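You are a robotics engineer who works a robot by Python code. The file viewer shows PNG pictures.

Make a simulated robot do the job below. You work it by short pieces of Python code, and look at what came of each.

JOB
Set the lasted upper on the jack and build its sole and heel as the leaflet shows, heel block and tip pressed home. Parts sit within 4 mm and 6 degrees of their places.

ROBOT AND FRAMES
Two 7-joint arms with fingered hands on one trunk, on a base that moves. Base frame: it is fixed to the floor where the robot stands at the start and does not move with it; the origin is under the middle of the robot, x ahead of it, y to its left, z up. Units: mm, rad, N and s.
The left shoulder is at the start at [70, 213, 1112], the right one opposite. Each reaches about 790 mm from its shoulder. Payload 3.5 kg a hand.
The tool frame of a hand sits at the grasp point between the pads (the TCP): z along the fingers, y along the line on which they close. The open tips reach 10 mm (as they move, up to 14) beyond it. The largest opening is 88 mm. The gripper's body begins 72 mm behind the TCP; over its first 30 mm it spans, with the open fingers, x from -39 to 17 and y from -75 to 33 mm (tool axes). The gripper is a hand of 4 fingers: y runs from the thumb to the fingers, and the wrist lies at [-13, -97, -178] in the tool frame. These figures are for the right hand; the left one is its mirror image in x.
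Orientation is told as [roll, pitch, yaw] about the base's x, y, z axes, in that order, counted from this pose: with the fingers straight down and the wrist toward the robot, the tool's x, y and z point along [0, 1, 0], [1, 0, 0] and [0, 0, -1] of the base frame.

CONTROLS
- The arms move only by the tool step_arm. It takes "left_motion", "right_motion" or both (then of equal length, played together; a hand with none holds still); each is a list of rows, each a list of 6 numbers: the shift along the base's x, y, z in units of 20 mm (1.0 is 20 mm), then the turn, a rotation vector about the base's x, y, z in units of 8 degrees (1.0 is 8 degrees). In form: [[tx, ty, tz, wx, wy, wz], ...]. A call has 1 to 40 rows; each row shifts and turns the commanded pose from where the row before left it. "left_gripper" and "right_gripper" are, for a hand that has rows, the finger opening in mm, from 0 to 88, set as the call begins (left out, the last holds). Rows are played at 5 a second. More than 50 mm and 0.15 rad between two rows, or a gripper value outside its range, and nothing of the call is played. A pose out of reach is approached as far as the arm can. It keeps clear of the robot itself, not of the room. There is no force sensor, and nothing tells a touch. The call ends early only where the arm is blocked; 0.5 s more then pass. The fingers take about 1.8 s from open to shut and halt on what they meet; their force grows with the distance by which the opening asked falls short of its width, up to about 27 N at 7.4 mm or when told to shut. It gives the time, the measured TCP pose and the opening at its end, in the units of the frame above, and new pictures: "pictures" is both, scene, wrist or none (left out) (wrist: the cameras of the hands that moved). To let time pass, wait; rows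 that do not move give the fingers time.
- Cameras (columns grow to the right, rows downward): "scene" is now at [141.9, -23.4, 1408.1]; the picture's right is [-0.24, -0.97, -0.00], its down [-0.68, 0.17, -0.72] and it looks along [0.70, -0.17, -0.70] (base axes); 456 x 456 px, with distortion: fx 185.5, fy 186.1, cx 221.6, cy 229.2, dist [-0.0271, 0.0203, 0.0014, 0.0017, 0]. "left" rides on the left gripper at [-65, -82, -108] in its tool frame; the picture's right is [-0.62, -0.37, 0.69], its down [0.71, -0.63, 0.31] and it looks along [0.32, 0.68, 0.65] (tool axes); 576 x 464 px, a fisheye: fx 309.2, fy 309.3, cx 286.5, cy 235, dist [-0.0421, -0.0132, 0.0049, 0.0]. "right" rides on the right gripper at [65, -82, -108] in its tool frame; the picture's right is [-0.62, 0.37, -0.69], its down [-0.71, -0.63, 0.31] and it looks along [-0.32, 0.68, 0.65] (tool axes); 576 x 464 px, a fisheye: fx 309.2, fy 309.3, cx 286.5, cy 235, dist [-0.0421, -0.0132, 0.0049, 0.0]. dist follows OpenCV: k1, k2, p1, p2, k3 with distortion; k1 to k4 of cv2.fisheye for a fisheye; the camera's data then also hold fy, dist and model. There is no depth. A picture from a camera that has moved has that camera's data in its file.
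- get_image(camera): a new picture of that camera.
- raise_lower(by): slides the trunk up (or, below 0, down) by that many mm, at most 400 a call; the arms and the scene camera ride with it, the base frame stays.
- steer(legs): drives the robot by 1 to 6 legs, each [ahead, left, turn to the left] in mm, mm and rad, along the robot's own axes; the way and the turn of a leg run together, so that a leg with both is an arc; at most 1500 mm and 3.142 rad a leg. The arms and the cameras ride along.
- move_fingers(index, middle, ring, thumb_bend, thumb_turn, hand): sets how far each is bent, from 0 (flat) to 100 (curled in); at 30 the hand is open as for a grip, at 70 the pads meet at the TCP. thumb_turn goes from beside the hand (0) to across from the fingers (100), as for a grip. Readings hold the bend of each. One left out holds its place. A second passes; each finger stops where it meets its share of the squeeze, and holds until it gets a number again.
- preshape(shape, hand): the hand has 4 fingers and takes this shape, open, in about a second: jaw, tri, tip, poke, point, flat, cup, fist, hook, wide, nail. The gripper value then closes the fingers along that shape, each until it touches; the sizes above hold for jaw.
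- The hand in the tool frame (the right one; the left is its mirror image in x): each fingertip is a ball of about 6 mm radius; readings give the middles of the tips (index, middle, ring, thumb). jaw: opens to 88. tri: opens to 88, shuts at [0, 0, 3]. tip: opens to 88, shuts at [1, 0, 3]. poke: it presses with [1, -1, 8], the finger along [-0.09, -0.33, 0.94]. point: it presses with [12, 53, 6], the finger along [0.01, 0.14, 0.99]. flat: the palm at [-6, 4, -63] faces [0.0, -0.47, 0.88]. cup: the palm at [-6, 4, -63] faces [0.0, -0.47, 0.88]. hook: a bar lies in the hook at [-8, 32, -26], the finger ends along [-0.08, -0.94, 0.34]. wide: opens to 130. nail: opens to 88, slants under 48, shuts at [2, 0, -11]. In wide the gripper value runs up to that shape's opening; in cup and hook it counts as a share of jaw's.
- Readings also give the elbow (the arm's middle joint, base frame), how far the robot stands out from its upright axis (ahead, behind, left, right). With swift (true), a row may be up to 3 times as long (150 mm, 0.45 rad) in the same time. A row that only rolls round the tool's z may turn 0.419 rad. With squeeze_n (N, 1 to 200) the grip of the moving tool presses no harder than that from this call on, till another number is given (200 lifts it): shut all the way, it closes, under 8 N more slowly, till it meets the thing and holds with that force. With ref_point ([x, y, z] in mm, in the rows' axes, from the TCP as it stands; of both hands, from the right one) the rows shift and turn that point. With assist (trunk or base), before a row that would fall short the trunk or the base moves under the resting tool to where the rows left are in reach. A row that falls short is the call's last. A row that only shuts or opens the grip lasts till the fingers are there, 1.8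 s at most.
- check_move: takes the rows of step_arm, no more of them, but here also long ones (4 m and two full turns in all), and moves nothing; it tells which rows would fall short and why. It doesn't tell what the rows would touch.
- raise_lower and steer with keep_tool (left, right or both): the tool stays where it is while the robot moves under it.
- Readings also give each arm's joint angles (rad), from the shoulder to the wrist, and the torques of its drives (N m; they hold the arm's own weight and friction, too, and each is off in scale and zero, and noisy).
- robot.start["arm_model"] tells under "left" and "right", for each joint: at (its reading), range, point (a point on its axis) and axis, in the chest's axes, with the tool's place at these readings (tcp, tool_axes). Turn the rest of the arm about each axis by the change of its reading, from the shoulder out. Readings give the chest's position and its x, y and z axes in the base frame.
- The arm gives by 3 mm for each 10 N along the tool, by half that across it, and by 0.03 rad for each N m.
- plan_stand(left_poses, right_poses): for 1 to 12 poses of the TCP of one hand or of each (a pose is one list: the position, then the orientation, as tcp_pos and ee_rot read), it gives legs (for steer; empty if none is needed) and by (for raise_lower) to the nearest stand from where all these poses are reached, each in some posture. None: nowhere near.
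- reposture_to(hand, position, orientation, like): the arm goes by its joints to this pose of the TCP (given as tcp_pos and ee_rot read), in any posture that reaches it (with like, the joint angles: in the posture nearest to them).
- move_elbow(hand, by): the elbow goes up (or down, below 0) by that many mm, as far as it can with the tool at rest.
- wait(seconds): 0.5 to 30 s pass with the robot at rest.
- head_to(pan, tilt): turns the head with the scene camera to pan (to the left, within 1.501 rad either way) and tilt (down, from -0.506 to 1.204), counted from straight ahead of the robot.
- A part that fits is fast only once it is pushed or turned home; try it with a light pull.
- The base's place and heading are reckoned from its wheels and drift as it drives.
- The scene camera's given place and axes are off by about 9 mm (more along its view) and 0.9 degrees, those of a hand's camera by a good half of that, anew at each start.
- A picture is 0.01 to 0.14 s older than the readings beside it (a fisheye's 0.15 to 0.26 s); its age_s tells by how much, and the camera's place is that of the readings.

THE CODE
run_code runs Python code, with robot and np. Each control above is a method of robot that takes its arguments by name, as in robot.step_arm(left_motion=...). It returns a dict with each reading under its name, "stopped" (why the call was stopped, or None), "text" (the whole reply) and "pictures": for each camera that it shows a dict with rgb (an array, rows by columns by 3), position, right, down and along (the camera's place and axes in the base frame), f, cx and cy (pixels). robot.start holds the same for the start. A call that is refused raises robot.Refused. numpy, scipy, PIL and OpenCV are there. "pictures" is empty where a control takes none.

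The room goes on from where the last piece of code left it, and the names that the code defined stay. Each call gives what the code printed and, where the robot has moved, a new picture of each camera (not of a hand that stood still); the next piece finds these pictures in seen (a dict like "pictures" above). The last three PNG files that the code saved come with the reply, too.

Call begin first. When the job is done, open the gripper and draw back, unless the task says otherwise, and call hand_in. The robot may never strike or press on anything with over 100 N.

Request:
begin()

```text
The code runs in /workdir/runs/start0.
clock: 0.0
left_tcp_pos: [491.3, 17.4, 1159.2]
left_ee_rot: [0.002, 0.003, 0.001]
left_finger_gap: 87.6
left_shape: jaw
left_bend: [30.0, 30.0, 30.0, 30.0, 97.0]
left_fingertips: [[-5.0, 48.8, 1.5], [9.3, 50.1, 2.8], [23.4, 50.0, 0.1], [-0.2, -49.8, 0.6]]
left_joint angles: [2.691, 0.108, 1.077, 1.58, 1.127, -0.466, -0.113]
left_joint torques: [10.06, 3.4, 2.5, -4.72, -0.14, 0.49, 0.11]
left_elbow: [211.0, 221.3, 1373.2]
right_tcp_pos: [435.5, -378.3, 1186.8]
right_ee_rot: [0.002, 0.001, 0.002]
right_finger_gap: 87.6
right_shape: jaw
right_bend: [30.0, 30.0, 30.0, 30.0, 97.0]
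right_fingertips: [[4.7, 49.4, 1.1], [-9.1, 50.1, 3.3], [-22.6, 50.0, -0.5], [-0.5, -49.1, 0.7]]
right_joint angles: [2.964, -0.112, -0.96, 1.751, -0.935, -0.642, -0.045]
right_joint torques: [5.12, -3.92, -1.99, -3.89, -0.09, 0.52, -0.06]
right_elbow: [138.4, -204.5, 1399.2]
trunk travel left (down, up): [-675.0, 165.0]
robot x, y, heading: [-2.4, -0.5, 0.004]
stands out: [555.0, 265.0, 284.0, 427.0]
chest position: [1.4, -0.9, 1112.0]
chest axes: [[1.0, 0.0, -0.0024], [0.0, 1.0, 0.0008], [0.0024, -0.0008, 1.0]]
head pan, tilt: [-0.246, 0.768]
at 0 s; pictures: scene, right, left
```

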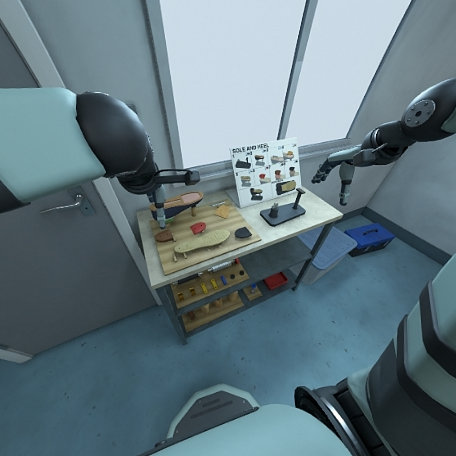

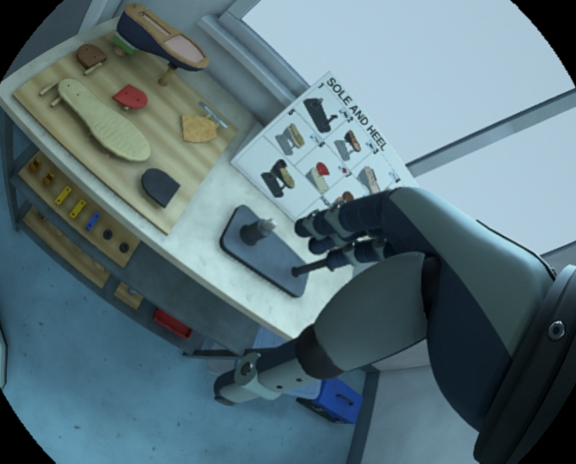

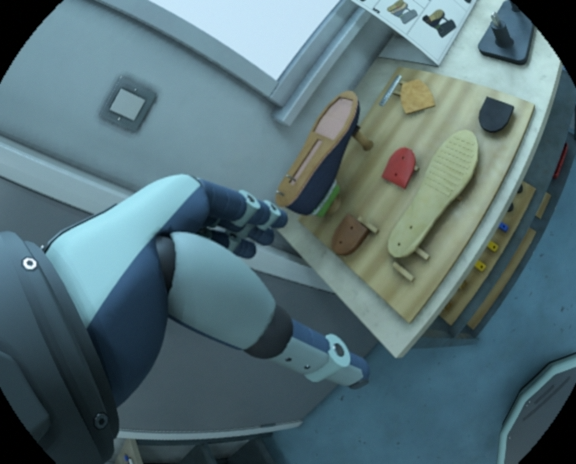

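```python
import numpy as np, cv2, os, json
from PIL import Image
print(os.getcwd())
print(robot.start.keys())
for k,v in robot.start['pictures'].items():
    print(k,{a:(b if a!='rgb' else b.shape) for a,b in v.items()})
print(robot.start['arm_model'])
def save(img,name,scale=1,crop=None):
    if crop is not None:
        x0,y0,x1,y1=crop
        img=img[y0:y1,x0:x1]
    if scale!=1:
        img=cv2.resize(img,None,fx=scale,fy=scale,interpolation=cv2.INTER_CUBIC)
    Image.fromarray(img).save(name)
P=robot.start['pictures']
save(P['scene']['rgb'],'a.png',5,(130,125,350,300))
save(P['right']['rgb'],'b.png',5,(220,60,430,250))
save(P['left']['rgb'],'c.png',4,(260,50,550,330))
```

```text
/workdir/runs/start0
dict_keys(['stopped', 'text', 'clock', 'left_tcp_pos', 'left_ee_rot', 'left_finger_gap', 'left_shape', 'left_bend', 'left_fingertips', 'left_joint angles', 'left_joint torques', 'left_elbow', 'right_tcp_pos', 'right_ee_rot', 'right_finger_gap', 'right_shape', 'right_bend', 'right_fingertips', 'right_joint angles', 'right_joint torques', 'right_elbow', 'trunk travel left (down, up)', 'robot x, y, heading', 'stands out', 'chest position', 'chest axes', 'head pan, tilt', 'pictures', 'arm_model'])
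scene {'position': array([ 141.9,  -23.4, 1408.1]), 'right': array([-2.439e-01, -9.698e-01, -2.000e-04]), 'down': array([-0.6759,  0.1702, -0.7171]), 'along': array([ 0.6955, -0.1747, -0.697 ]), 'f': 185.5, 'cx': 221.6, 'cy': 229.2, 'fy': 186.1, 'dist': array([-0.0271,  0.0203,  0.0014,  0.0017,  0.    ]), 'model': 'radial', 'age_s': 0.038, 'rgb': (456, 456, 3)}
right {'position': array([ 352.8, -311.3, 1294.8]), 'right': array([ 0.3682, -0.6215,  0.6915]), 'down': array([-0.6307, -0.7134, -0.3054]), 'along': array([ 0.6831, -0.3237, -0.6547]), 'f': 309.2, 'cx': 286.5, 'cy': 235.0, 'fy': 309.3, 'dist': array([-0.0421, -0.0132,  0.0049,  0.    ]), 'model': 'fisheye', 'age_s': 0.203, 'rgb': (464, 576, 3)}
left {'position': array([ 409.4,  -47. , 1266.6]), 'right': array([-0.3678, -0.6193, -0.6936]), 'down': array([-0.6308,  0.7142, -0.3033]), 'along': array([ 0.6832,  0.326 , -0.6534]), 'f': 309.2, 'cx': 286.5, 'cy': 235.0, 'fy': 309.3, 'dist': array([-0.0421, -0.0132,  0.0049,  0.    ]), 'model': 'fisheye', 'age_s': 0.204, 'rgb': (464, 576, 3)}
{'left': {'at': [2.6913, 0.10891, 1.07652, 1.58022, 1.12818, -0.46653, -0.11257], 'range': [[-1.15192, 2.96706], [-0.40143, 2.56563], [-2.56563, 2.56563], [0.03491, 2.51327], [-1.46608, 1.46608], [-2.00713, 2.00713], [-3.00197, 3.00197]], 'point': [[67.4, 146.3, 0.2], [67.4, 213.8, 0.1], [105.5, 223.5, 79.5], [208.0, 220.8, 261.1], [323.6, 29.6, 258.9], [388.3, 33.2, 227.0], [421.6, 33.2, 183.2]], 'axis': [[0.0, -1.0, 0.0008], [-0.9014, 0.0004, 0.433], [-0.4305, -0.1095, -0.8959], [0.7712, 0.4712, -0.4281], [0.4349, 0.1012, 0.8948], [0.0897, -0.9936, 0.0688], [-0.6047, 0.0005, 0.7965]], 'slides': [False, False, False, False, False, False, False], 'tcp': [485.9, 20.5, 49.5], 'tool_axes': [[-0.0002, 1.0, -0.0008], [1.0, 0.0002, 0.0036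], [0.0036, -0.0008, -1.0]]}, 'right': {'at': [2.96409, -0.11118, -0.95906, 1.74987, -0.93602, -0.64298, -0.04468], 'range': [[-1.15192, 2.96706], [-0.40143, 2.56563], [-2.56563, 2.56563], [0.03491, 2.51327], [-1.46608, 1.46608], [-2.00713, 2.00713], [-3.00197, 3.00197]], 'point': [[67.4, -144.5, 0.4], [67.4, -212.0, 0.5], [82.7, -202.1, 87.1], [135.3, -202.5, 289.0], [263.1, -385.4, 276.0], [332.6, -387.3, 256.1], [365.9, -387.4, 212.3]], 'axis': [[0.0, -1.0, 0.0008], [0.9847, -0.0001, -0.1742], [0.1731, 0.1117, 0.9785], [0.7951, 0.5705, -0.2058], [-0.2739, 0.035, -0.9611], [-0.0357, -0.999, -0.0262], [0.6049, -0.0007, -0.7963]], 'slides': [False, False, False, False, False, False, False], 'tcp': [430.2, -374.9, 78.6], 'tool_axes': [[0.0001, 1.0, -0.0008], [1.0, -0.0001, 0.0039], [0.0039, -0.0008, -1.0]]}}
at 0 s; pictures: a.png, b.png, c.png
```

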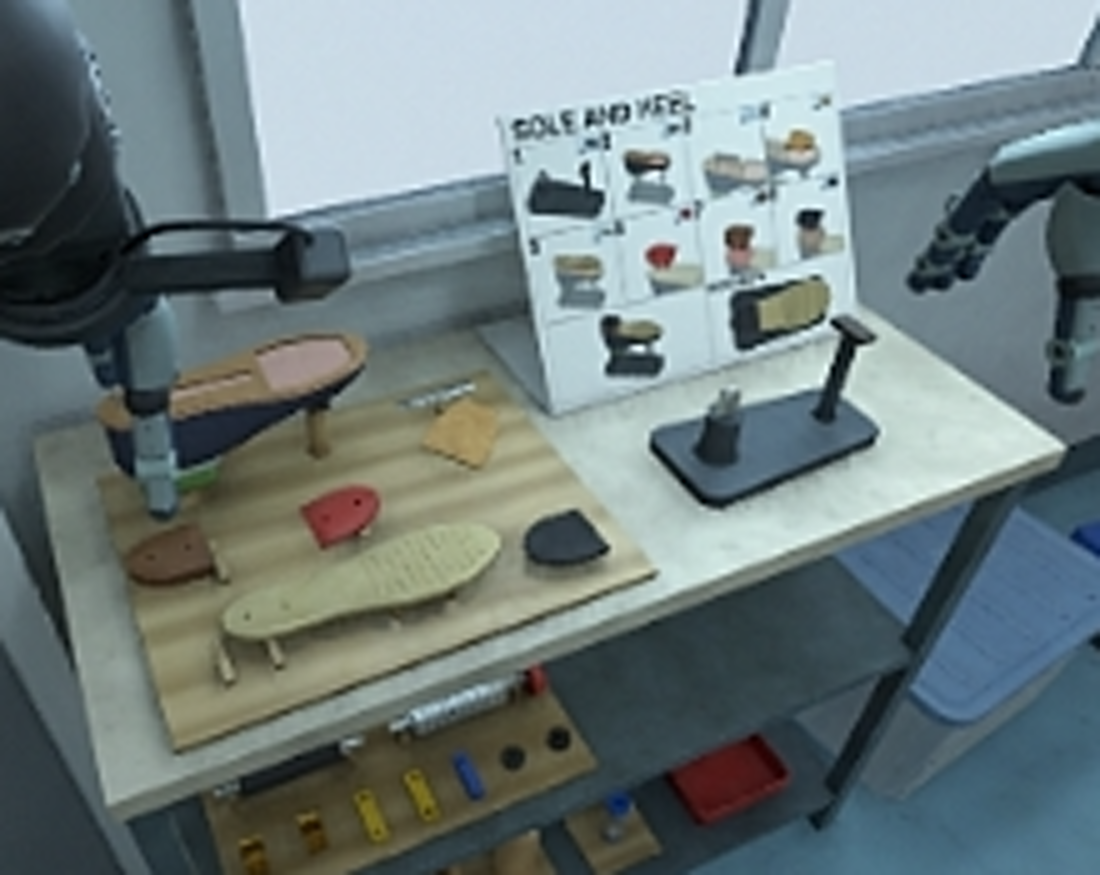

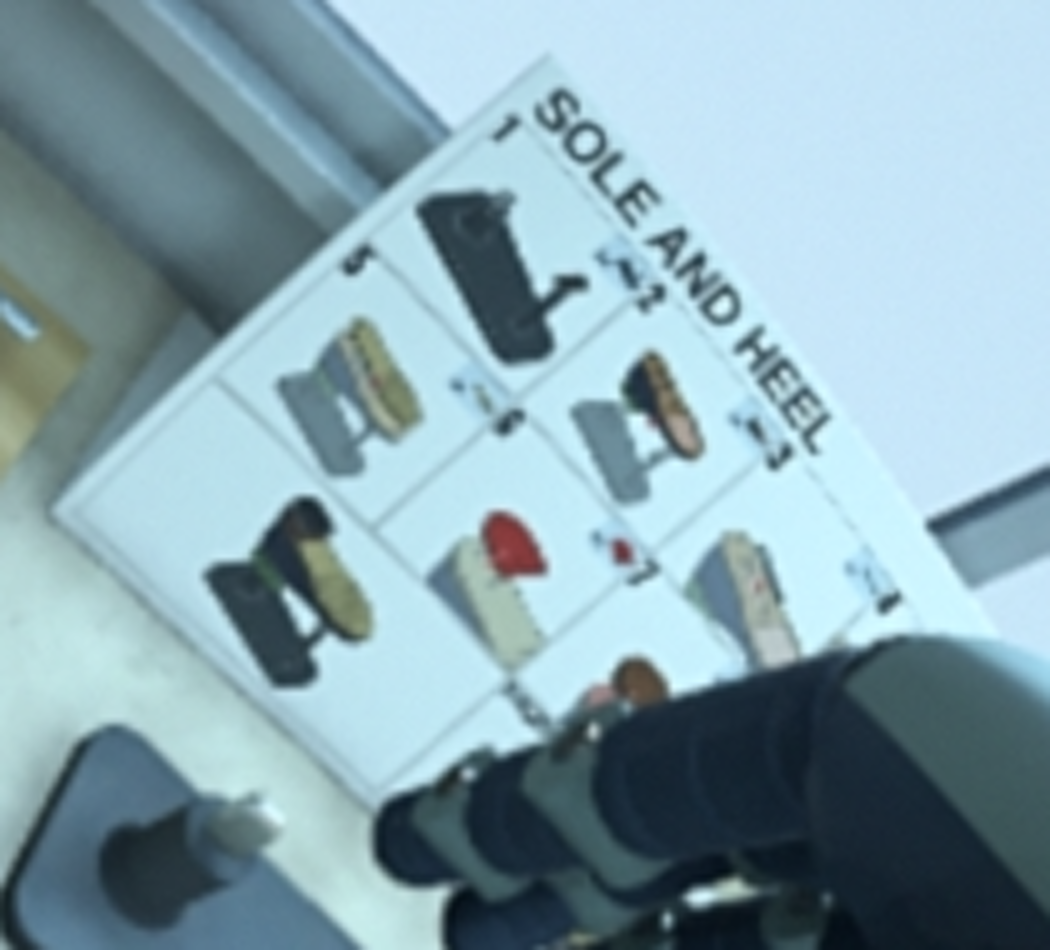

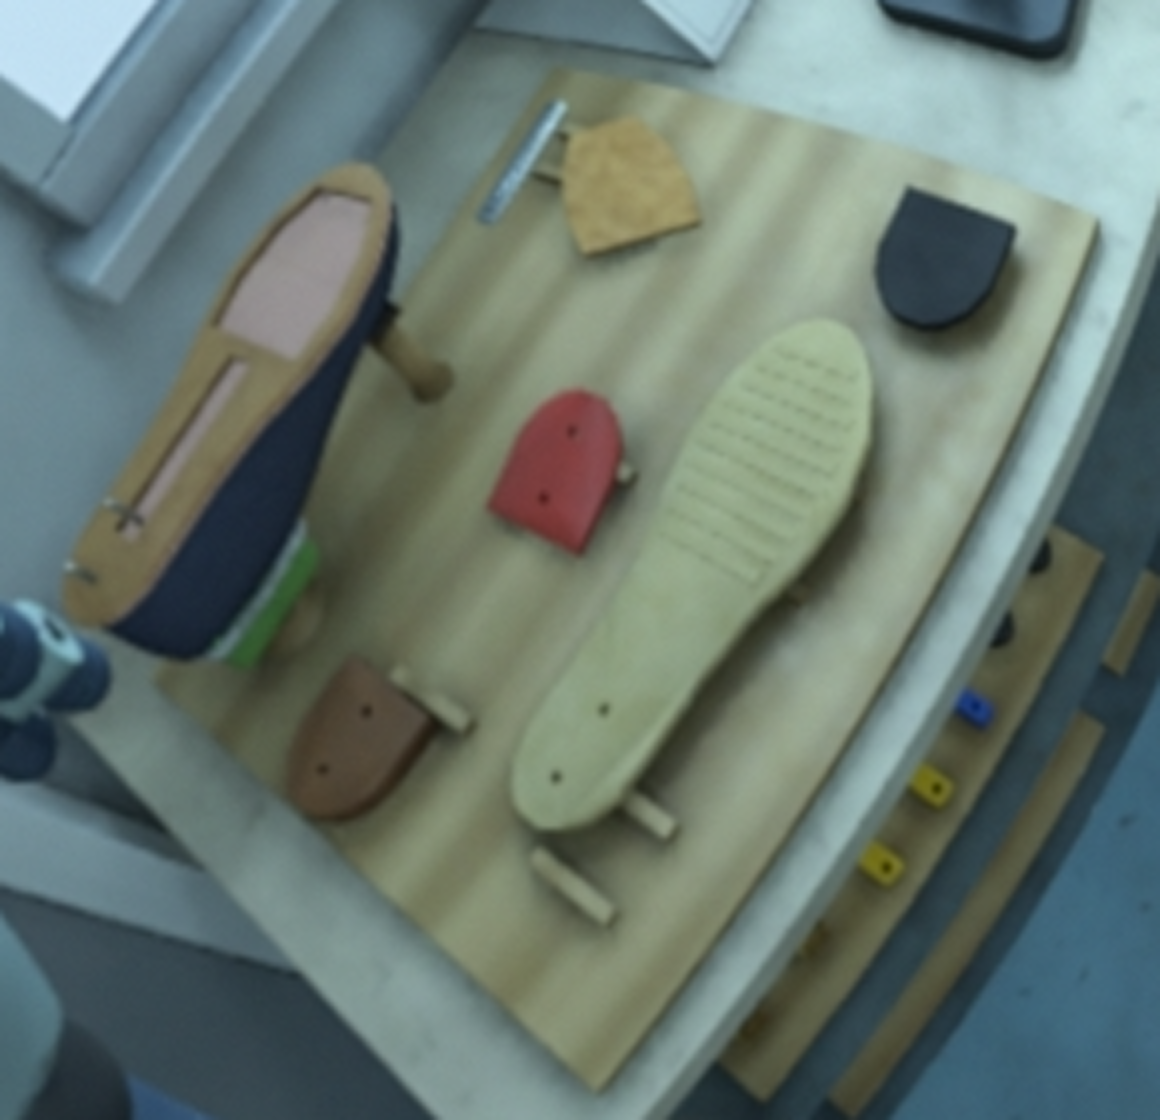

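```python
from scipy.spatial.transform import Rotation as Rot
from scipy.optimize import least_squares
np.set_printoptions(precision=2,suppress=True,linewidth=160)
def camR(c):
    R=np.stack([c['right'],c['down'],c['along']],1).astype(float)
    u,s,vt=np.linalg.svd(R); return u@vt
def Kof(c): return np.array([[c['f'],0,c['cx']],[0,c.get('fy',c['f']),c['cy']],[0,0,1.]])
def rays(c,uv):
    uv=np.asarray(uv,float).reshape(-1,2)
    if c['model']=='fisheye':
        x=(uv[:,0]-c['cx'])/c['f']; y=(uv[:,1]-c['cy'])/c['fy']
        td=np.hypot(x,y); k=c['dist']; t=td.copy()
        for i in range(20):
            f=t*(1+k[0]*t**2+k[1]*t**4+k[2]*t**6+k[3]*t**8)-td
            df=1+3*k[0]*t**2+5*k[1]*t**4+7*k[2]*t**6+9*k[3]*t**8
            t-=f/df
        s=np.sin(t)/np.maximum(td,1e-9)
        d=np.stack([x*s,y*s,np.cos(t)],1)
    else:
        p=cv2.undistortPoints(uv.reshape(-1,1,2),Kof(c),np.array(c['dist'])).reshape(-1,2)
        d=np.c_[p,np.ones(len(p))]; d/=np.linalg.norm(d,axis=1,keepdims=True)
    return d@camR(c).T
def proj(c,X):
    X=np.asarray(X,float); sh=X.shape[:-1]
    p=(X.reshape(-1,3)-c['position'])@camR(c)
    k=c['dist']
    if c['model']=='fisheye':
        r=np.hypot(p[:,0],p[:,1]); t=np.arctan2(r,p[:,2])
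        td=t*(1+k[0]*t**2+k[1]*t**4+k[2]*t**6+k[3]*t**8)
        s=td/np.maximum(r,1e-9)
        uv=np.stack([c['f']*p[:,0]*s+c['cx'],c['fy']*p[:,1]*s+c['cy']],1)
    else:
        z=np.maximum(p[:,2],1e-3)
        x=p[:,0]/z;y=p[:,1]/z;r2=x*x+y*y
        g=1+k[0]*r2+k[1]*r2**2+k[4]*r2**3
        xd=x*g+2*k[2]*x*y+k[3]*(r2+2*x*x); yd=y*g+k[2]*(r2+2*y*y)+2*k[3]*x*y
        uv=np.stack([c['f']*xd+c['cx'],c['fy']*yd+c['cy']],1)
    return uv.reshape(*sh,2)
def tri(obs):
    A=np.zeros((3,3));b=np.zeros(3)
    for c,uv in obs:
        d=rays(c,uv)[0]; M=np.eye(3)-np.outer(d,d); A+=M; b+=M@c['position']
    X=np.linalg.solve(A,b)
    return X,[np.round(np.linalg.norm(proj(c,X)-np.array(uv)),1) for c,uv in obs]
def onz(c,uv,z):
    d=rays(c,uv); t=(z-c['position'][2])/d[:,2]
    return (c['position']+d*t[:,None]).squeeze()
S,Rr,L=P['scene'],P['right'],P['left']
def sa(x,y): return (130+(x+.5)/5-.5,125+(y+.5)/5-.5)
def lc(x,y): return (260+(x+.5)/4-.5,50+(y+.5)/4-.5)
def rb(x,y): return (220+(x+.5)/5-.5,60+(y+.5)/5-.5)
print('board near right',tri([(S,sa(657,572)),(L,lc(1098,218)),(Rr,(167,233))]))
print('board near left',tri([(S,sa(176,748)),(L,lc(598,1088)),(Rr,(12,93))]))
print('board far right',tri([(S,sa(484,371)),(L,lc(556,68)),(Rr,rb(90,350))]))
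print('table near left',tri([(S,sa(108,807)),(L,(397,357))]))
print('leaflet low left',tri([(S,sa(552,415)),(L,lc(714,63)),(Rr,rb(52,510))]))
print('leaflet top left',tri([(S,sa(497,116)),(Rr,rb(548,53))]))
print('jack post',tri([(S,sa(727,398)),(Rr,rb(262,815))]))
print('red',tri([(S,sa(340,510)),(L,lc(558,465)),(Rr,(130,96))]))
print('toe',tri([(S,sa(365,345)),(L,lc(365,168)),(Rr,(207,62))]))
```

```text
board near right (array([ 623.87, -336.73,  826.02]), [np.float64(4.1), np.float64(5.7), np.float64(4.0)])
board near left (array([547.77,  79.08, 823.15]), [np.float64(2.3), np.float64(6.1), np.float64(0.7)])
board far right (array([ 968.45, -278.72,  813.12]), [np.float64(3.7), np.float64(5.7), np.float64(2.3)])
table near left (array([523.5 , 133.16, 800.63]), [np.float64(2.3), np.float64(4.8)])
leaflet low left (array([ 873.08, -326.03,  812.25]), [np.float64(3.6), np.float64(5.2), np.float64(2.7)])
leaflet top left (array([1092.03, -302.83, 1048.16]), [np.float64(1.7), np.float64(3.3)])
jack post (array([ 862.9 , -505.93,  800.32]), [np.float64(0.5), np.float64(1.1)])
red (array([760.67, -79.7 , 831.19]), [np.float64(2.9), np.float64(6.7), np.float64(0.7)])
toe (array([ 880.06, -129.68,  931.45]), [np.float64(3.3), np.float64(6.0), np.float64(3.8)])
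at 0 s; pictures: none, as the robot has not moved
```

```python
for n,p in dict(nl=(108,807),nr=(1066,447),fl=(36,437),jb1=(712,500),jb2=(878,430),jb3=(652,440),jb4=(830,395),post=(717,452),toe=(826,415),ll=(552,415),lr=(857,312)).items():
    print(n,onz(S,sa(*p),812))
print('legs',onz(S,(186,344),0),onz(S,(294,289),0))
for z in (150,200,250,300): print(z,onz(S,(222,385),z),onz(L,(545,368),z))
print('bin',onz(S,(310,285),0), onz(S,(324,269),250))
save(S['rgb'],'a.png',2.4)
```

```text
nl [519.94 137.88 812.  ]
nr [ 694.55 -794.98  812.  ]
fl [966.08 218.98 812.  ]
jb1 [ 708.8  -411.83  812.  ]
jb2 [ 764.99 -624.46  812.  ]
jb3 [ 806.17 -391.42  812.  ]
jb4 [ 831.16 -607.68  812.  ]
post [ 772.7  -447.34  812.  ]
toe [ 800.61 -585.21  812.  ]
ll [ 870.19 -305.77  812.  ]
lr [ 974.16 -727.43  812.  ]
legs [540.71 123.27   0.  ] [ 722.09 -780.98    0.  ]
150 [264.05 -54.76 150.  ] [253.05 -56.02 150.  ]
200 [259.2  -53.51 200.  ] [260.05 -55.62 200.  ]
250 [254.34 -52.26 250.  ] [267.05 -55.22 250.  ]
300 [249.49 -51.02 300.  ] [274.05 -54.81 300.  ]
bin [ 721.54 -929.21    0.  ] [ 707.45 -942.81  250.  ]
at 0 s; pictures: a.png
```

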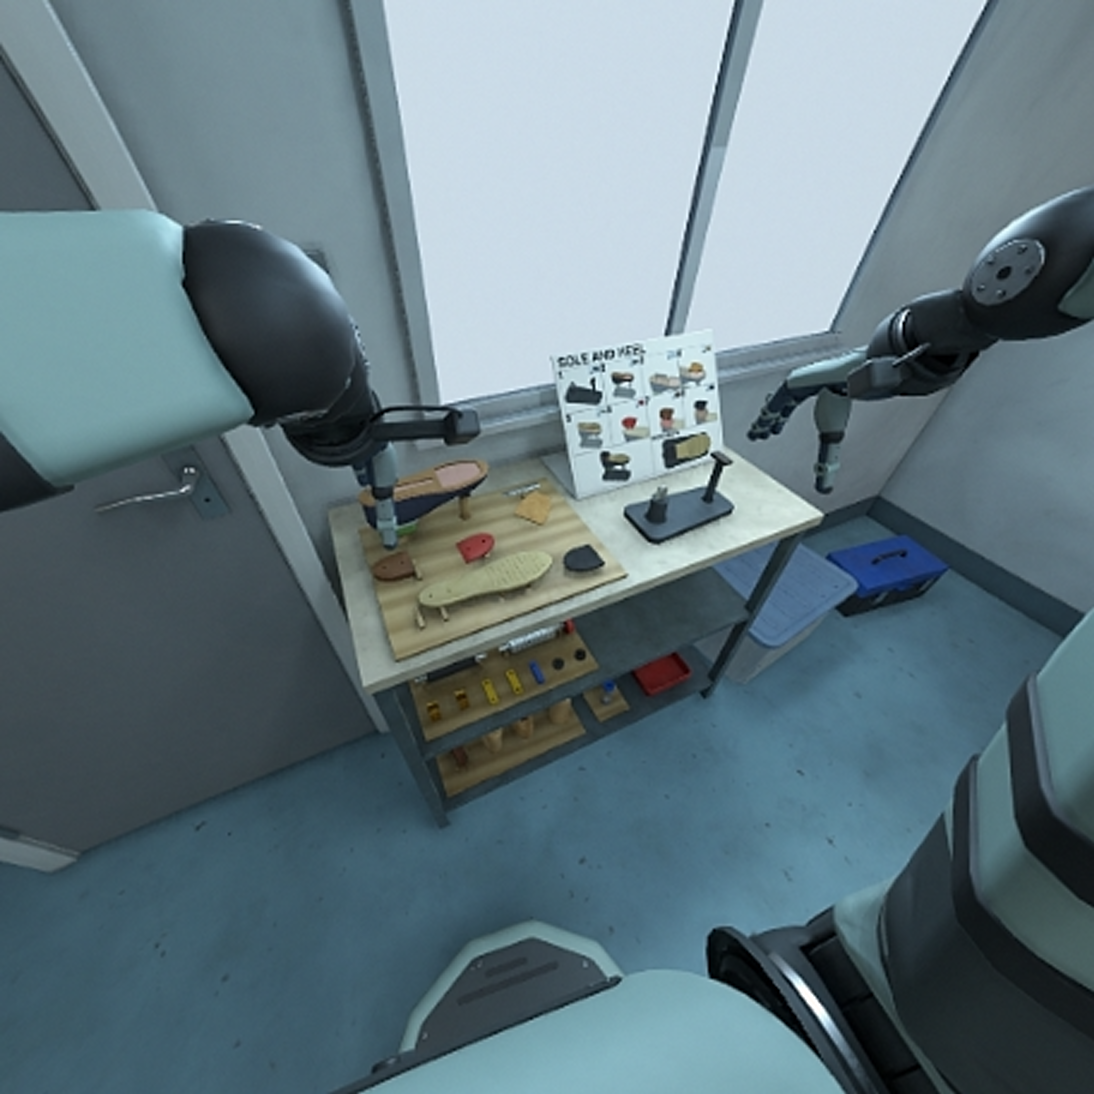

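```python
r=robot.head_to(pan=-1.0,tilt=1.0)
save(r['pictures']['scene']['rgb'],'a.png',2)
print(r['text'])
```

```text
clock: 1.5
left_tcp_pos: [491.1, 17.0, 1159.0]
left_ee_rot: [0.002, 0.003, 0.001]
left_finger_gap: 87.6
left_shape: jaw
left_bend: [30.0, 30.0, 30.0, 30.0, 97.0]
left_fingertips: [[-5.0, 48.8, 1.5], [9.3, 50.1, 2.8], [23.4, 50.0, 0.1], [-0.2, -49.8, 0.6]]
left_joint angles: [2.691, 0.106, 1.077, 1.58, 1.129, -0.468, -0.113]
left_joint torques: [9.64, 3.44, 2.59, -4.6, -0.13, 0.5, 0.1]
left_elbow: [212.0, 215.5, 1373.3]
right_tcp_pos: [435.5, -378.5, 1187.1]
right_ee_rot: [0.003, 0.001, 0.002]
right_finger_gap: 87.6
right_shape: jaw
right_bend: [30.0, 30.0, 30.0, 30.0, 97.0]
right_fingertips: [[4.7, 49.4, 1.1], [-9.1, 50.1, 3.3], [-22.6, 50.0, -0.5], [-0.5, -49.1, 0.7]]
right_joint angles: [2.964, -0.11, -0.958, 1.747, -0.937, -0.646, -0.044]
right_joint torques: [4.99, -3.73, -2.01, -4.04, -0.03, 0.53, -0.05]
right_elbow: [138.4, -204.5, 1399.2]
trunk travel left (down, up): [-675.0, 165.0]
robot x, y, heading: [-2.4, -0.5, 0.004]
stands out: [555.0, 265.0, 284.0, 427.0]
chest position: [1.4, -1.0, 1112.0]
chest axes: [[1.0, 0.0, -0.0023], [0.0, 1.0, 0.0009], [0.0023, -0.0009, 1.0]]
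head pan, tilt: [-1.0, 0.998]
at 2 s; pictures: scene, a.png
```

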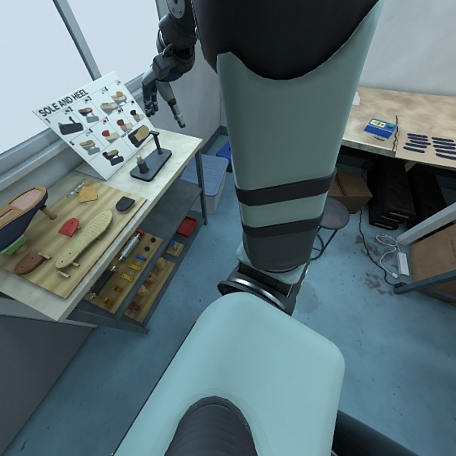

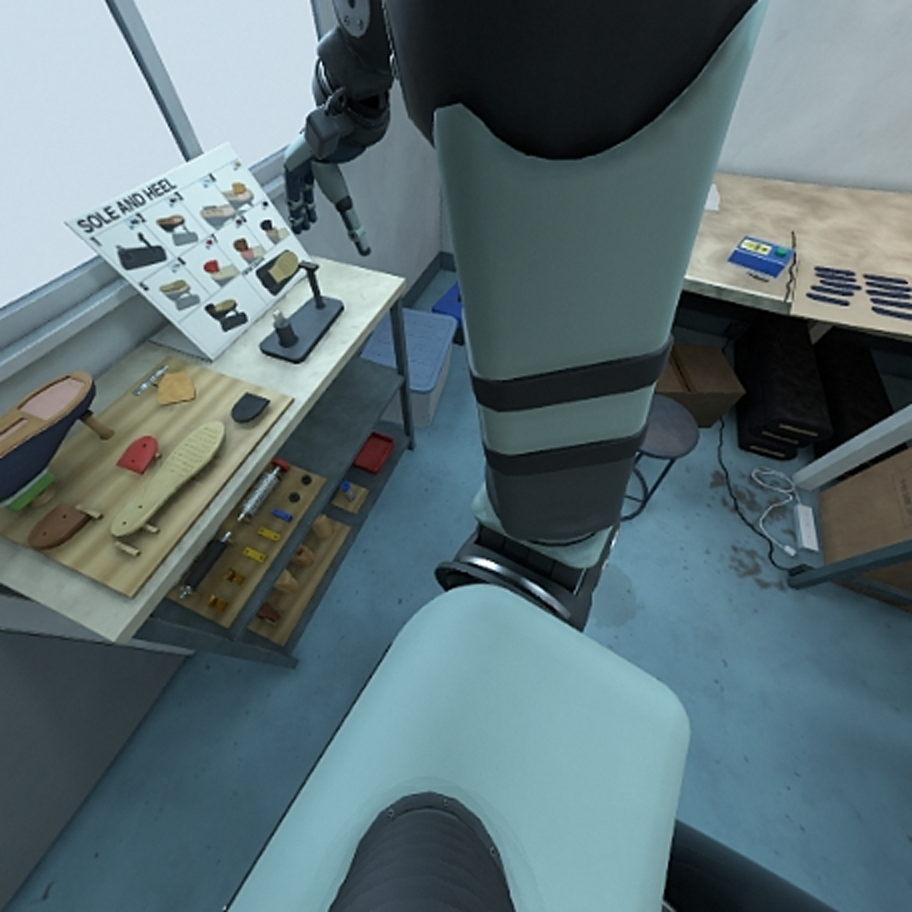

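```python
S2=r['pictures']['scene']
print('stool foot',onz(S2,[(315,259),(319,247),(311,240)],0))
for z in (450,550,650): print(z,onz(S2,[(330,228),(348,216),(325,198)],z))
print('other',onz(S2,[(396,290)],0), onz(S2,[(207,225)],0))
```

```text
stool foot [[ -215.61  -984.42     0.  ]
 [ -210.34 -1109.87     0.  ]
 [ -131.86 -1139.24     0.  ]]
450 [[ -129.18  -935.88   450.  ]
 [ -200.89 -1090.01   450.  ]
 [  -34.67 -1162.66   450.  ]]
550 [[ -105.3   -843.16   550.  ]
 [ -169.37  -980.86   550.  ]
 [  -20.86 -1045.77   550.  ]]
650 [[ -81.41 -750.45  650.  ]
 [-137.84 -871.72  650.  ]
 [  -7.05 -928.88  650.  ]]
other [ -792.8 -1065.7     0. ] [ 708.65 -781.61    0.  ]
at 2 s; pictures: none, as the robot has not moved
```

```python
robot.head_to(pan=0.0,tilt=0.9)
r=robot.steer(legs=[[0,0,0.181],[100,-420,0],[80,0,0]])
print(r['text'])
save(r['pictures']['scene']['rgb'],'a.png',2.4)
```

```text
clock: 8.0
left_tcp_pos: [732.7, -271.7, 1158.0]
left_ee_rot: [0.004, 0.004, 0.182]
left_finger_gap: 87.6
left_shape: jaw
left_bend: [30.0, 30.0, 30.0, 30.0, 97.0]
left_fingertips: [[-5.0, 48.8, 1.5], [9.3, 50.1, 2.8], [23.4, 50.0, 0.1], [-0.2, -49.8, 0.6]]
left_joint angles: [2.693, 0.108, 1.077, 1.581, 1.129, -0.468, -0.112]
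left_joint torques: [10.07, 4.04, 2.71, -4.46, -0.07, 0.55, 0.16]
left_elbow: [420.8, -125.9, 1373.9]
right_tcp_pos: [749.2, -671.5, 1187.7]
right_ee_rot: [0.001, 0.003, 0.183]
right_finger_gap: 87.6
right_shape: jaw
right_bend: [30.0, 30.0, 30.0, 30.0, 97.0]
right_fingertips: [[4.7, 49.4, 1.1], [-9.1, 50.1, 3.3], [-22.6, 50.0, -0.5], [-0.5, -49.1, 0.7]]
right_joint angles: [2.965, -0.11, -0.96, 1.749, -0.937, -0.646, -0.044]
right_joint torques: [5.43, -4.26, -2.2, -3.9, -0.12, 0.48, -0.08]
right_elbow: [425.0, -552.1, 1402.5]
trunk travel left (down, up): [-675.0, 165.0]
robot x, y, heading: [256.6, -379.0, 0.181]
stands out: [555.0, 265.0, 284.0, 427.0]
chest position: [257.2, -379.5, 1111.6]
chest axes: [[0.9836, 0.1805, -0.0028], [-0.1805, 0.9836, 0.0008], [0.0029, -0.0003, 1.0]]
head pan, tilt: [0.002, 0.901]
at 8 s; pictures: scene, right, left, a.png
```

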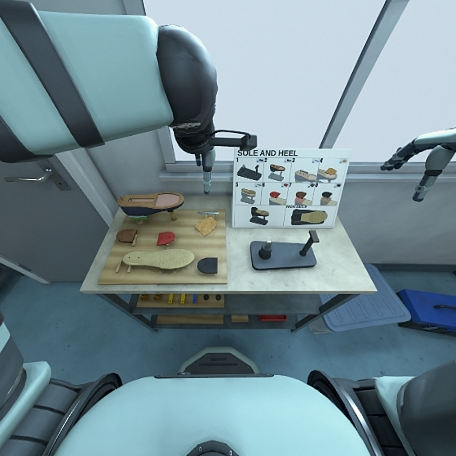

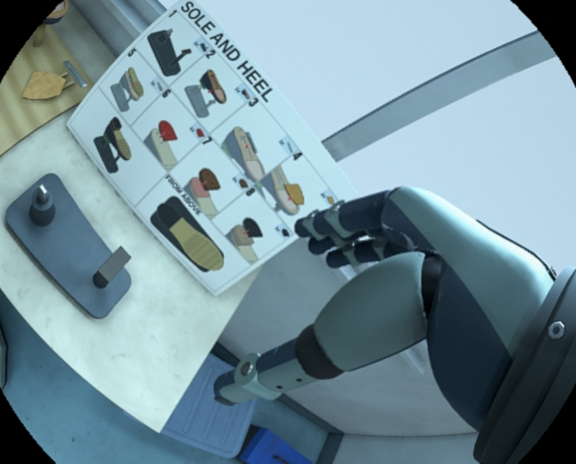

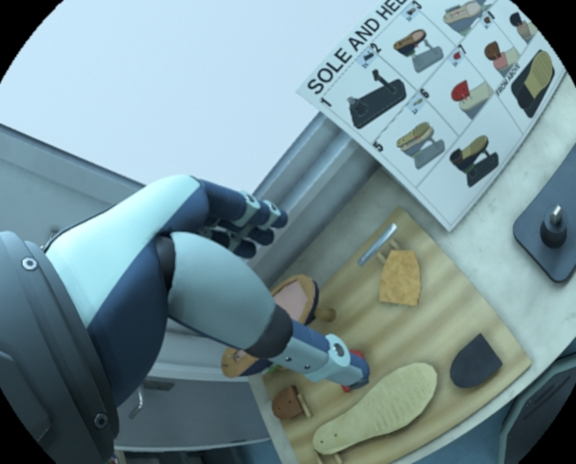

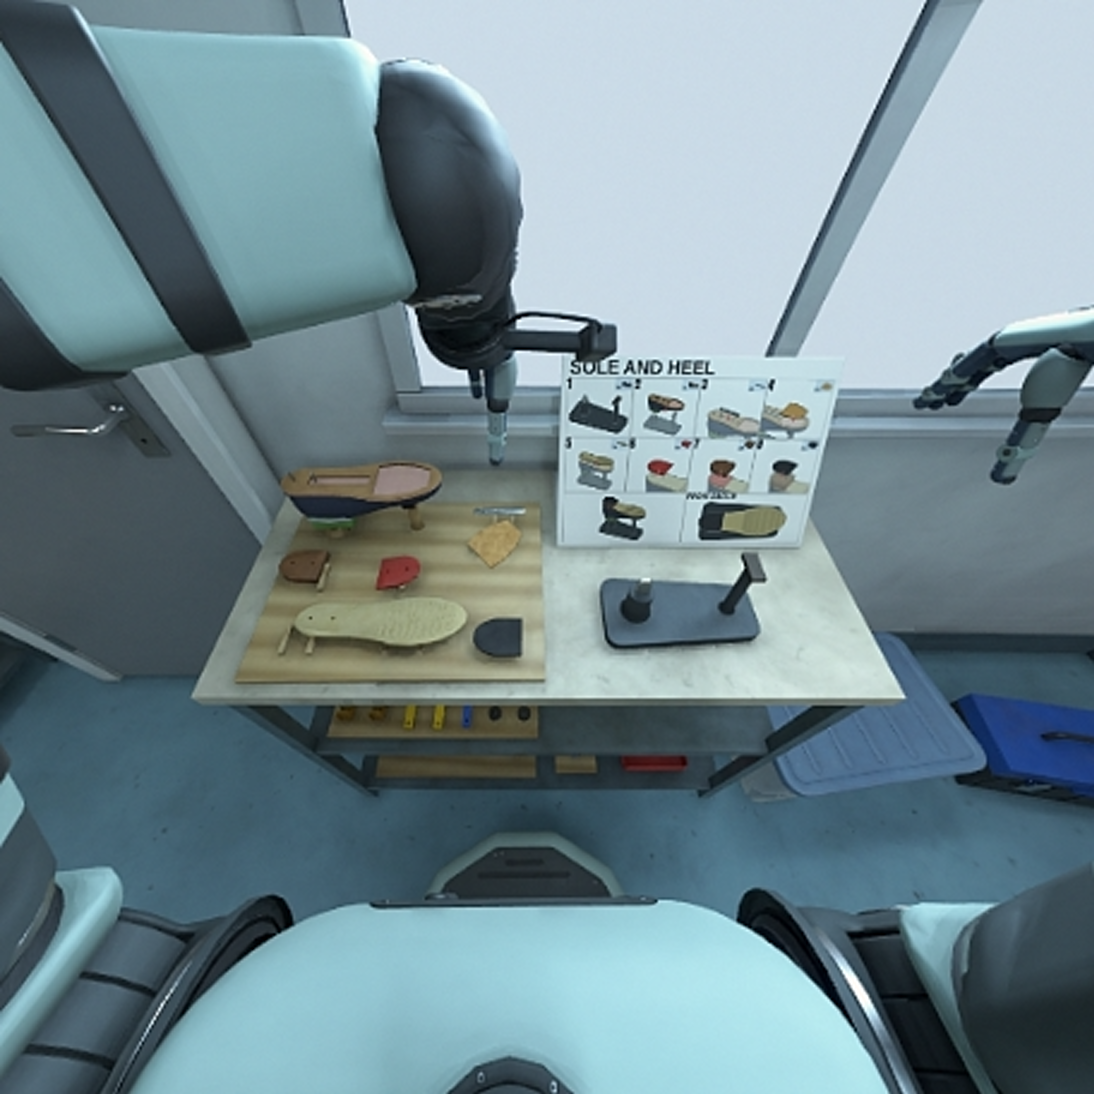

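```python
TH=0.181; RW=Rot.from_rotvec([0,0,TH]).as_matrix(); OW=np.array([256.6,-379.0,0])
R0=np.array([[0,1,0],[1,0,0],[0,0,-1.]]).T
def b2w(p): return (np.asarray(p,float)-OW)@RW
def w2b(p): return np.asarray(p,float)@RW.T+OW
def RPY(r,p,y): return Rot.from_euler('xyz',[r,p,y],degrees=True).as_matrix()@R0
def rpy_of(R): return Rot.from_matrix(R@R0.T).as_euler('xyz',degrees=True)
ST={'r':r}
def pose(h,r=None):
    r=r or ST['r']
    return b2w(r[h+'_tcp_pos']), RW.T@Rot.from_euler('xyz',r[h+'_ee_rot']).as_matrix()@R0
def camW(c,name,r):
    d=dict(c); d['position']=b2w(c['position'])
    for k in ('right','down','along'): d[k]=np.array(c[k])@RW
    d['name']=name
    if name in('left','right'):
        d['tcp'],d['R']=pose(name,r); d['q']=np.array(r[name+'_joint angles'])
        d['tips']=np.array(r[name+'_fingertips'])
    d['head']=r.get('head pan, tilt')
    return d
IM=[]
def snap(name):
    r=robot.get_image(camera=name)
    if 'left_tcp_pos' in r: ST['r']=r
    c=camW(r['pictures'][name],name,ST['r']); c['id']=len(IM); IM.append(c); return c
def show(h=None):
    r=ST['r']
    for hh in ([h] if h else ['left','right']):
        p,R=pose(hh); print(hh,'p',p,'rpy',rpy_of(R),'gap',r[hh+'_finger_gap'],'q',np.array(r[hh+'_joint angles']),'chest z',r['chest position'][2],'t',r['clock'],'stopped',r['stopped'])
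rr=robot.get_image(camera='scene'); print(rr.keys()); 
cS,cR,cL=snap('scene'),snap('right'),snap('left')
show()
def s24(x,y): return ((x+.5)/2.4-.5,(y+.5)/2.4-.5)
print('LL',tri([(cS,s24(556,547)),(cR,(67,125)),(cL,(448,231))]))
print('TL',tri([(cS,s24(561,356)),(cL,(296,93))]))
print('LR',tri([(cS,s24(802,548)),(cR,(216,295))]))
print('post',tri([(cS,s24(644,580)),(cR,(43,187)),(cL,(558,207))]))
print('board NR',tri([(cS,s24(545,680)),(cL,(530,365))]))
print('table NR',tri([(cS,s24(905,698)),(cR,(161,431))]))
```

```text
dict_keys(['stopped', 'text', 'taken', 'pictures'])
left p [ 487.64   19.84 1158.  ] rpy [0.23 0.23 0.06] gap 87.6 q [ 2.69  0.11  1.08  1.58  1.13 -0.47 -0.11] chest z 1111.6 t 8.0 stopped None
right p [ 431.9 -376.4 1187.7] rpy [0.06 0.17 0.11] gap 87.6 q [ 2.96 -0.11 -0.96  1.75 -0.94 -0.65 -0.04] chest z 1111.6 t 8.0 stopped None
LL (array([615.32, -52.18, 801.72]), [np.float64(3.2), np.float64(1.0), np.float64(8.7)])
TL (array([3145.27, -192.16, -200.77]), [np.float64(0.3), np.float64(0.4)])
LR (array([ 652.11, -509.26,  742.78]), [np.float64(1.5), np.float64(2.9)])
post (array([ 472.07, -164.97,  911.04]), [np.float64(5.8), np.float64(1.6), np.float64(13.1)])
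board NR (array([365.49, -25.25, 826.51]), [np.float64(3.0), np.float64(7.1)])
table NR (array([ 348.89, -531.72,  786.33]), [np.float64(6.8), np.float64(9.1)])
at 8 s; pictures: none, as the robot has not moved
```

```python
def mark(c,pts,scale=1,crop=None,col=(255,0,0),img=None,r=3):
    x0,y0=(crop[0],crop[1]) if crop else (0,0)
    if img is None:
        img=c['rgb'] if crop is None else c['rgb'][crop[1]:crop[3],crop[0]:crop[2]]
        img=cv2.resize(img,None,fx=scale,fy=scale,interpolation=cv2.INTER_CUBIC).copy()
    for u,v in proj(c,np.asarray(pts,float).reshape(-1,3)):
        cv2.circle(img,(int(round((u-x0+.5)*scale-.5)),int(round((v-y0+.5)*scale-.5))),r,col,-1,cv2.LINE_AA)
    return img
a=mark(cL,cL['tcp']+cL['tips']@cL['R'].T,4,(200,170,400,410))
b=mark(cR,cR['tcp']+cR['tips']@cR['R'].T,4,(190,170,390,410))
save(np.hstack([a,b]),'a.png')
print(rr['taken'],rr['text'])
for c in (cL,cR): print(c['R'].T@(c['position']-c['tcp']), c['R'].T@camR(c))
```

```text
taken
[ -64.8   -81.89 -109.13] [[-0.62  0.71  0.32]
 [-0.37 -0.63  0.69]
 [ 0.69  0.31  0.65]]
[  66.43  -81.21 -108.59] [[-0.62 -0.71 -0.33]
 [ 0.37 -0.63  0.68]
 [-0.69  0.31  0.65]]
at 8 s; pictures: a.png
```

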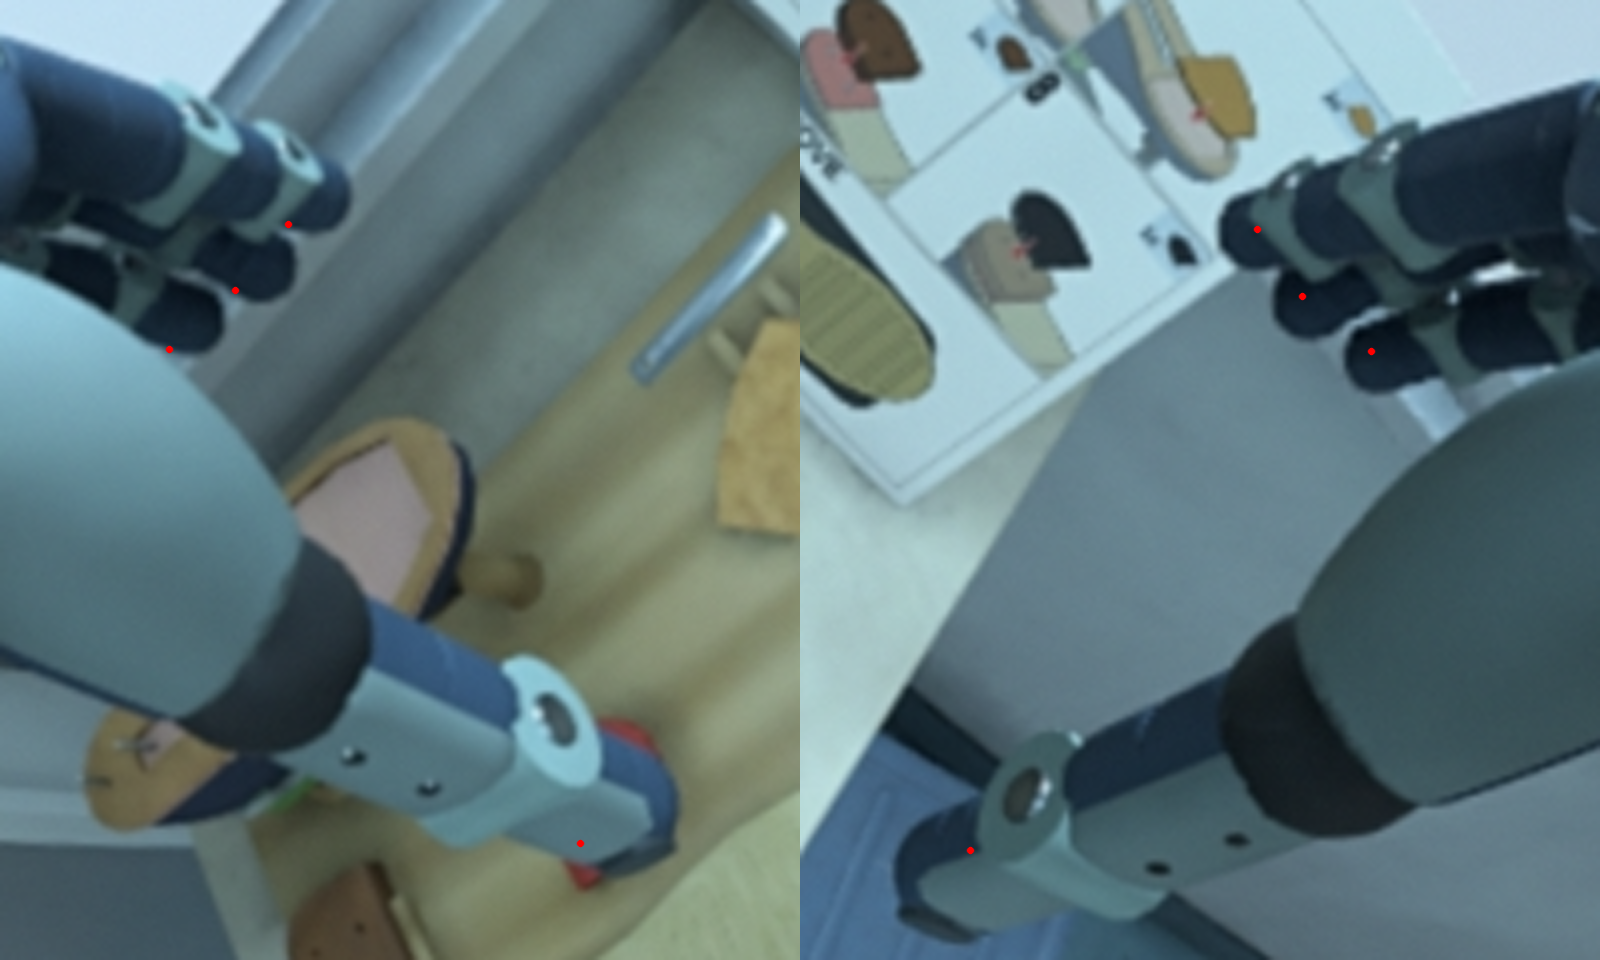

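```python
CMD={h:pose(h) for h in ('left','right')}
def mkrows(p0,Ra,p1,Rb,step=25,rstep=6,n=None):
    dp=np.asarray(p1,float)-p0; dw=Rot.from_matrix(Rb@Ra.T).as_rotvec()
    if n is None: n=int(max(1,np.ceil(np.linalg.norm(dp)/step),np.ceil(np.degrees(np.linalg.norm(dw))/rstep)))
    row=list(RW@dp/n/20)+list(np.degrees(RW@dw)/n/8)
    return [[float(x) for x in row] for i in range(n)]
def goto(h,p=None,R=None,grip=None,step=25,rstep=6,rel=None,hold=0,quiet=False,frm='cmd',**kw):
    p0,Ra=CMD[h] if frm=='cmd' else pose(h)
    if rel is not None: p=p0+np.array(rel,float)
    if p is None: p=p0
    if R is None: R=Ra
    p=np.array(p,float)
    rows=mkrows(p0,Ra,p,R,step,rstep)+[[0.]*6]*hold
    while rows:
        a={h+'_motion':rows[:40]}
        if grip is not None: a[h+'_gripper']=grip
        r=robot.step_arm(**a,**kw); ST['r']=r; rows=rows[40:]
        if r['stopped']: break
    CMD[h]=(p,R)
    pm,Rm=pose(h)
    e=pm-p; er=np.degrees(Rot.from_matrix(Rm@R.T).as_rotvec())
    if r['stopped']:
        print('STOPPED',r['stopped']); CMD[h]=(pm,Rm)
    if not quiet: print(h,'at',pm,'rpy',rpy_of(Rm),'err',e,er,'gap',r[h+'_finger_gap'],'t',r['clock'])
    return r
def chk(h,p,R):
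    p0,Ra=CMD[h]
    rows=mkrows(p0,Ra,p,R,40,8)
    if len(rows)>40: rows=mkrows(p0,Ra,p,R,n=40)
    return robot.check_move(**{h+'_motion':rows})['text']
print(chk('right',[560,-330,1060],RPY(0,0,0)))
goto('right',[540,-340,1080],RPY(0,0,0))
cR=snap('right'); show()
```

```text
every row is in reach
right fingertips at the last pose, as now bent (base frame): [[914.0, -588.0, 1059.0], [917.0, -602.0, 1058.0], [920.0, -615.0, 1061.0], [817.0, -611.0, 1060.0]]
right at [ 540.15 -339.28 1081.6 ] rpy [0.06 0.17 0.11] err [0.15 0.72 1.6 ] [0.06 0.17 0.11] gap 87.6 t 10.3
left p [ 487.91   20.2  1157.9 ] rpy [0.23 0.23 0.06] gap 87.6 q [ 2.69  0.11  1.08  1.58  1.13 -0.47 -0.11] chest z 1111.9 t 10.3 stopped None
right p [ 540.15 -339.28 1081.6 ] rpy [0.06 0.17 0.11] gap 87.6 q [ 2.61 -0.13 -0.81  1.67 -0.83 -0.32  0.06] chest z 1111.9 t 10.3 stopped None
at 10 s; pictures: scene, right
```

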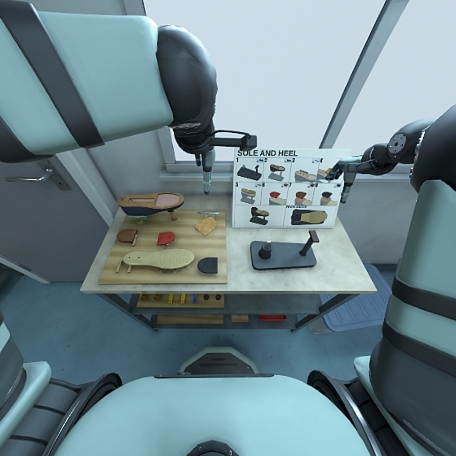

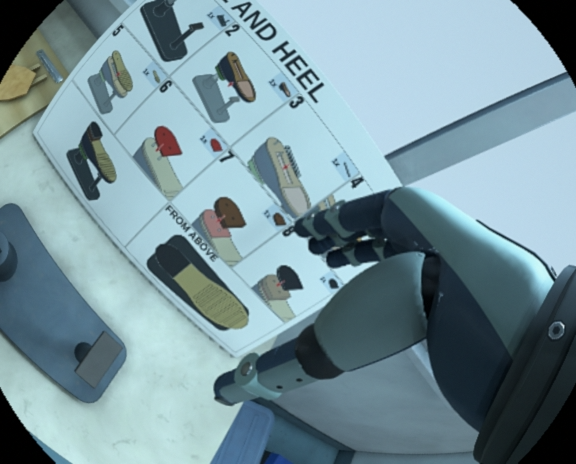

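```python
c1=IM[1]; c2=cR
LL=tri([(c1,(67,125)),(c2,(33,133))]); LR=tri([(c1,(216,295)),(c2,(236,357))])
print(LL,LR)
print('toe rest',tri([(c1,(131,256)),(c2,(119,343))]))
print('4',tri([(c1,(297,156)),(c2,(357,183))]),'3',tri([(c1,(252,100)),(c2,(298,102))]))
def planeview(c,o,ex,ey,w,h,res=0.3):
    xs=np.arange(0,w,res);ys=np.arange(0,h,res)
    X=np.array(o)[None,None]+xs[None,:,None]*np.array(ex)+ys[:,None,None]*np.array(ey)
    uv=proj(c,X).astype(np.float32)
    return cv2.remap(c['rgb'],uv[...,0],uv[...,1],cv2.INTER_CUBIC)
def vview(c,target,fov=30,size=900,up=(0,0,1)):
    d=np.array(target,float)-c['position']; D=np.linalg.norm(d); d/=D
    ex=np.cross(d,up); ex/=np.linalg.norm(ex); ey=np.cross(d,ex)
    w=2*D*np.tan(np.radians(fov/2))
    return planeview(c,np.array(target)-ex*w/2-ey*w/2,ex,ey,w,w,w/size)
a=np.radians(50); up=np.array([np.cos(a),0,np.sin(a)])
o=np.array([615,-40,812])+up*330
save(planeview(c2,o,[0,-1,0],-up,440,345,0.3),'a.png')
```

```text
(array([596.98, -69.54, 839.86]), [np.float64(0.5), np.float64(0.6)]) (array([ 599.46, -480.05,  827.36]), [np.float64(0.9), np.float64(1.2)])
toe rest (array([ 495.94, -319.28,  933.85]), [np.float64(1.2), np.float64(1.9)])
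4 (array([ 733.52, -380.5 , 1051.18]), [np.float64(0.2), np.float64(0.3)]) 3 (array([ 718.51, -275.89, 1061.85]), [np.float64(1.0), np.float64(1.6)])
at 10 s; pictures: a.png
```

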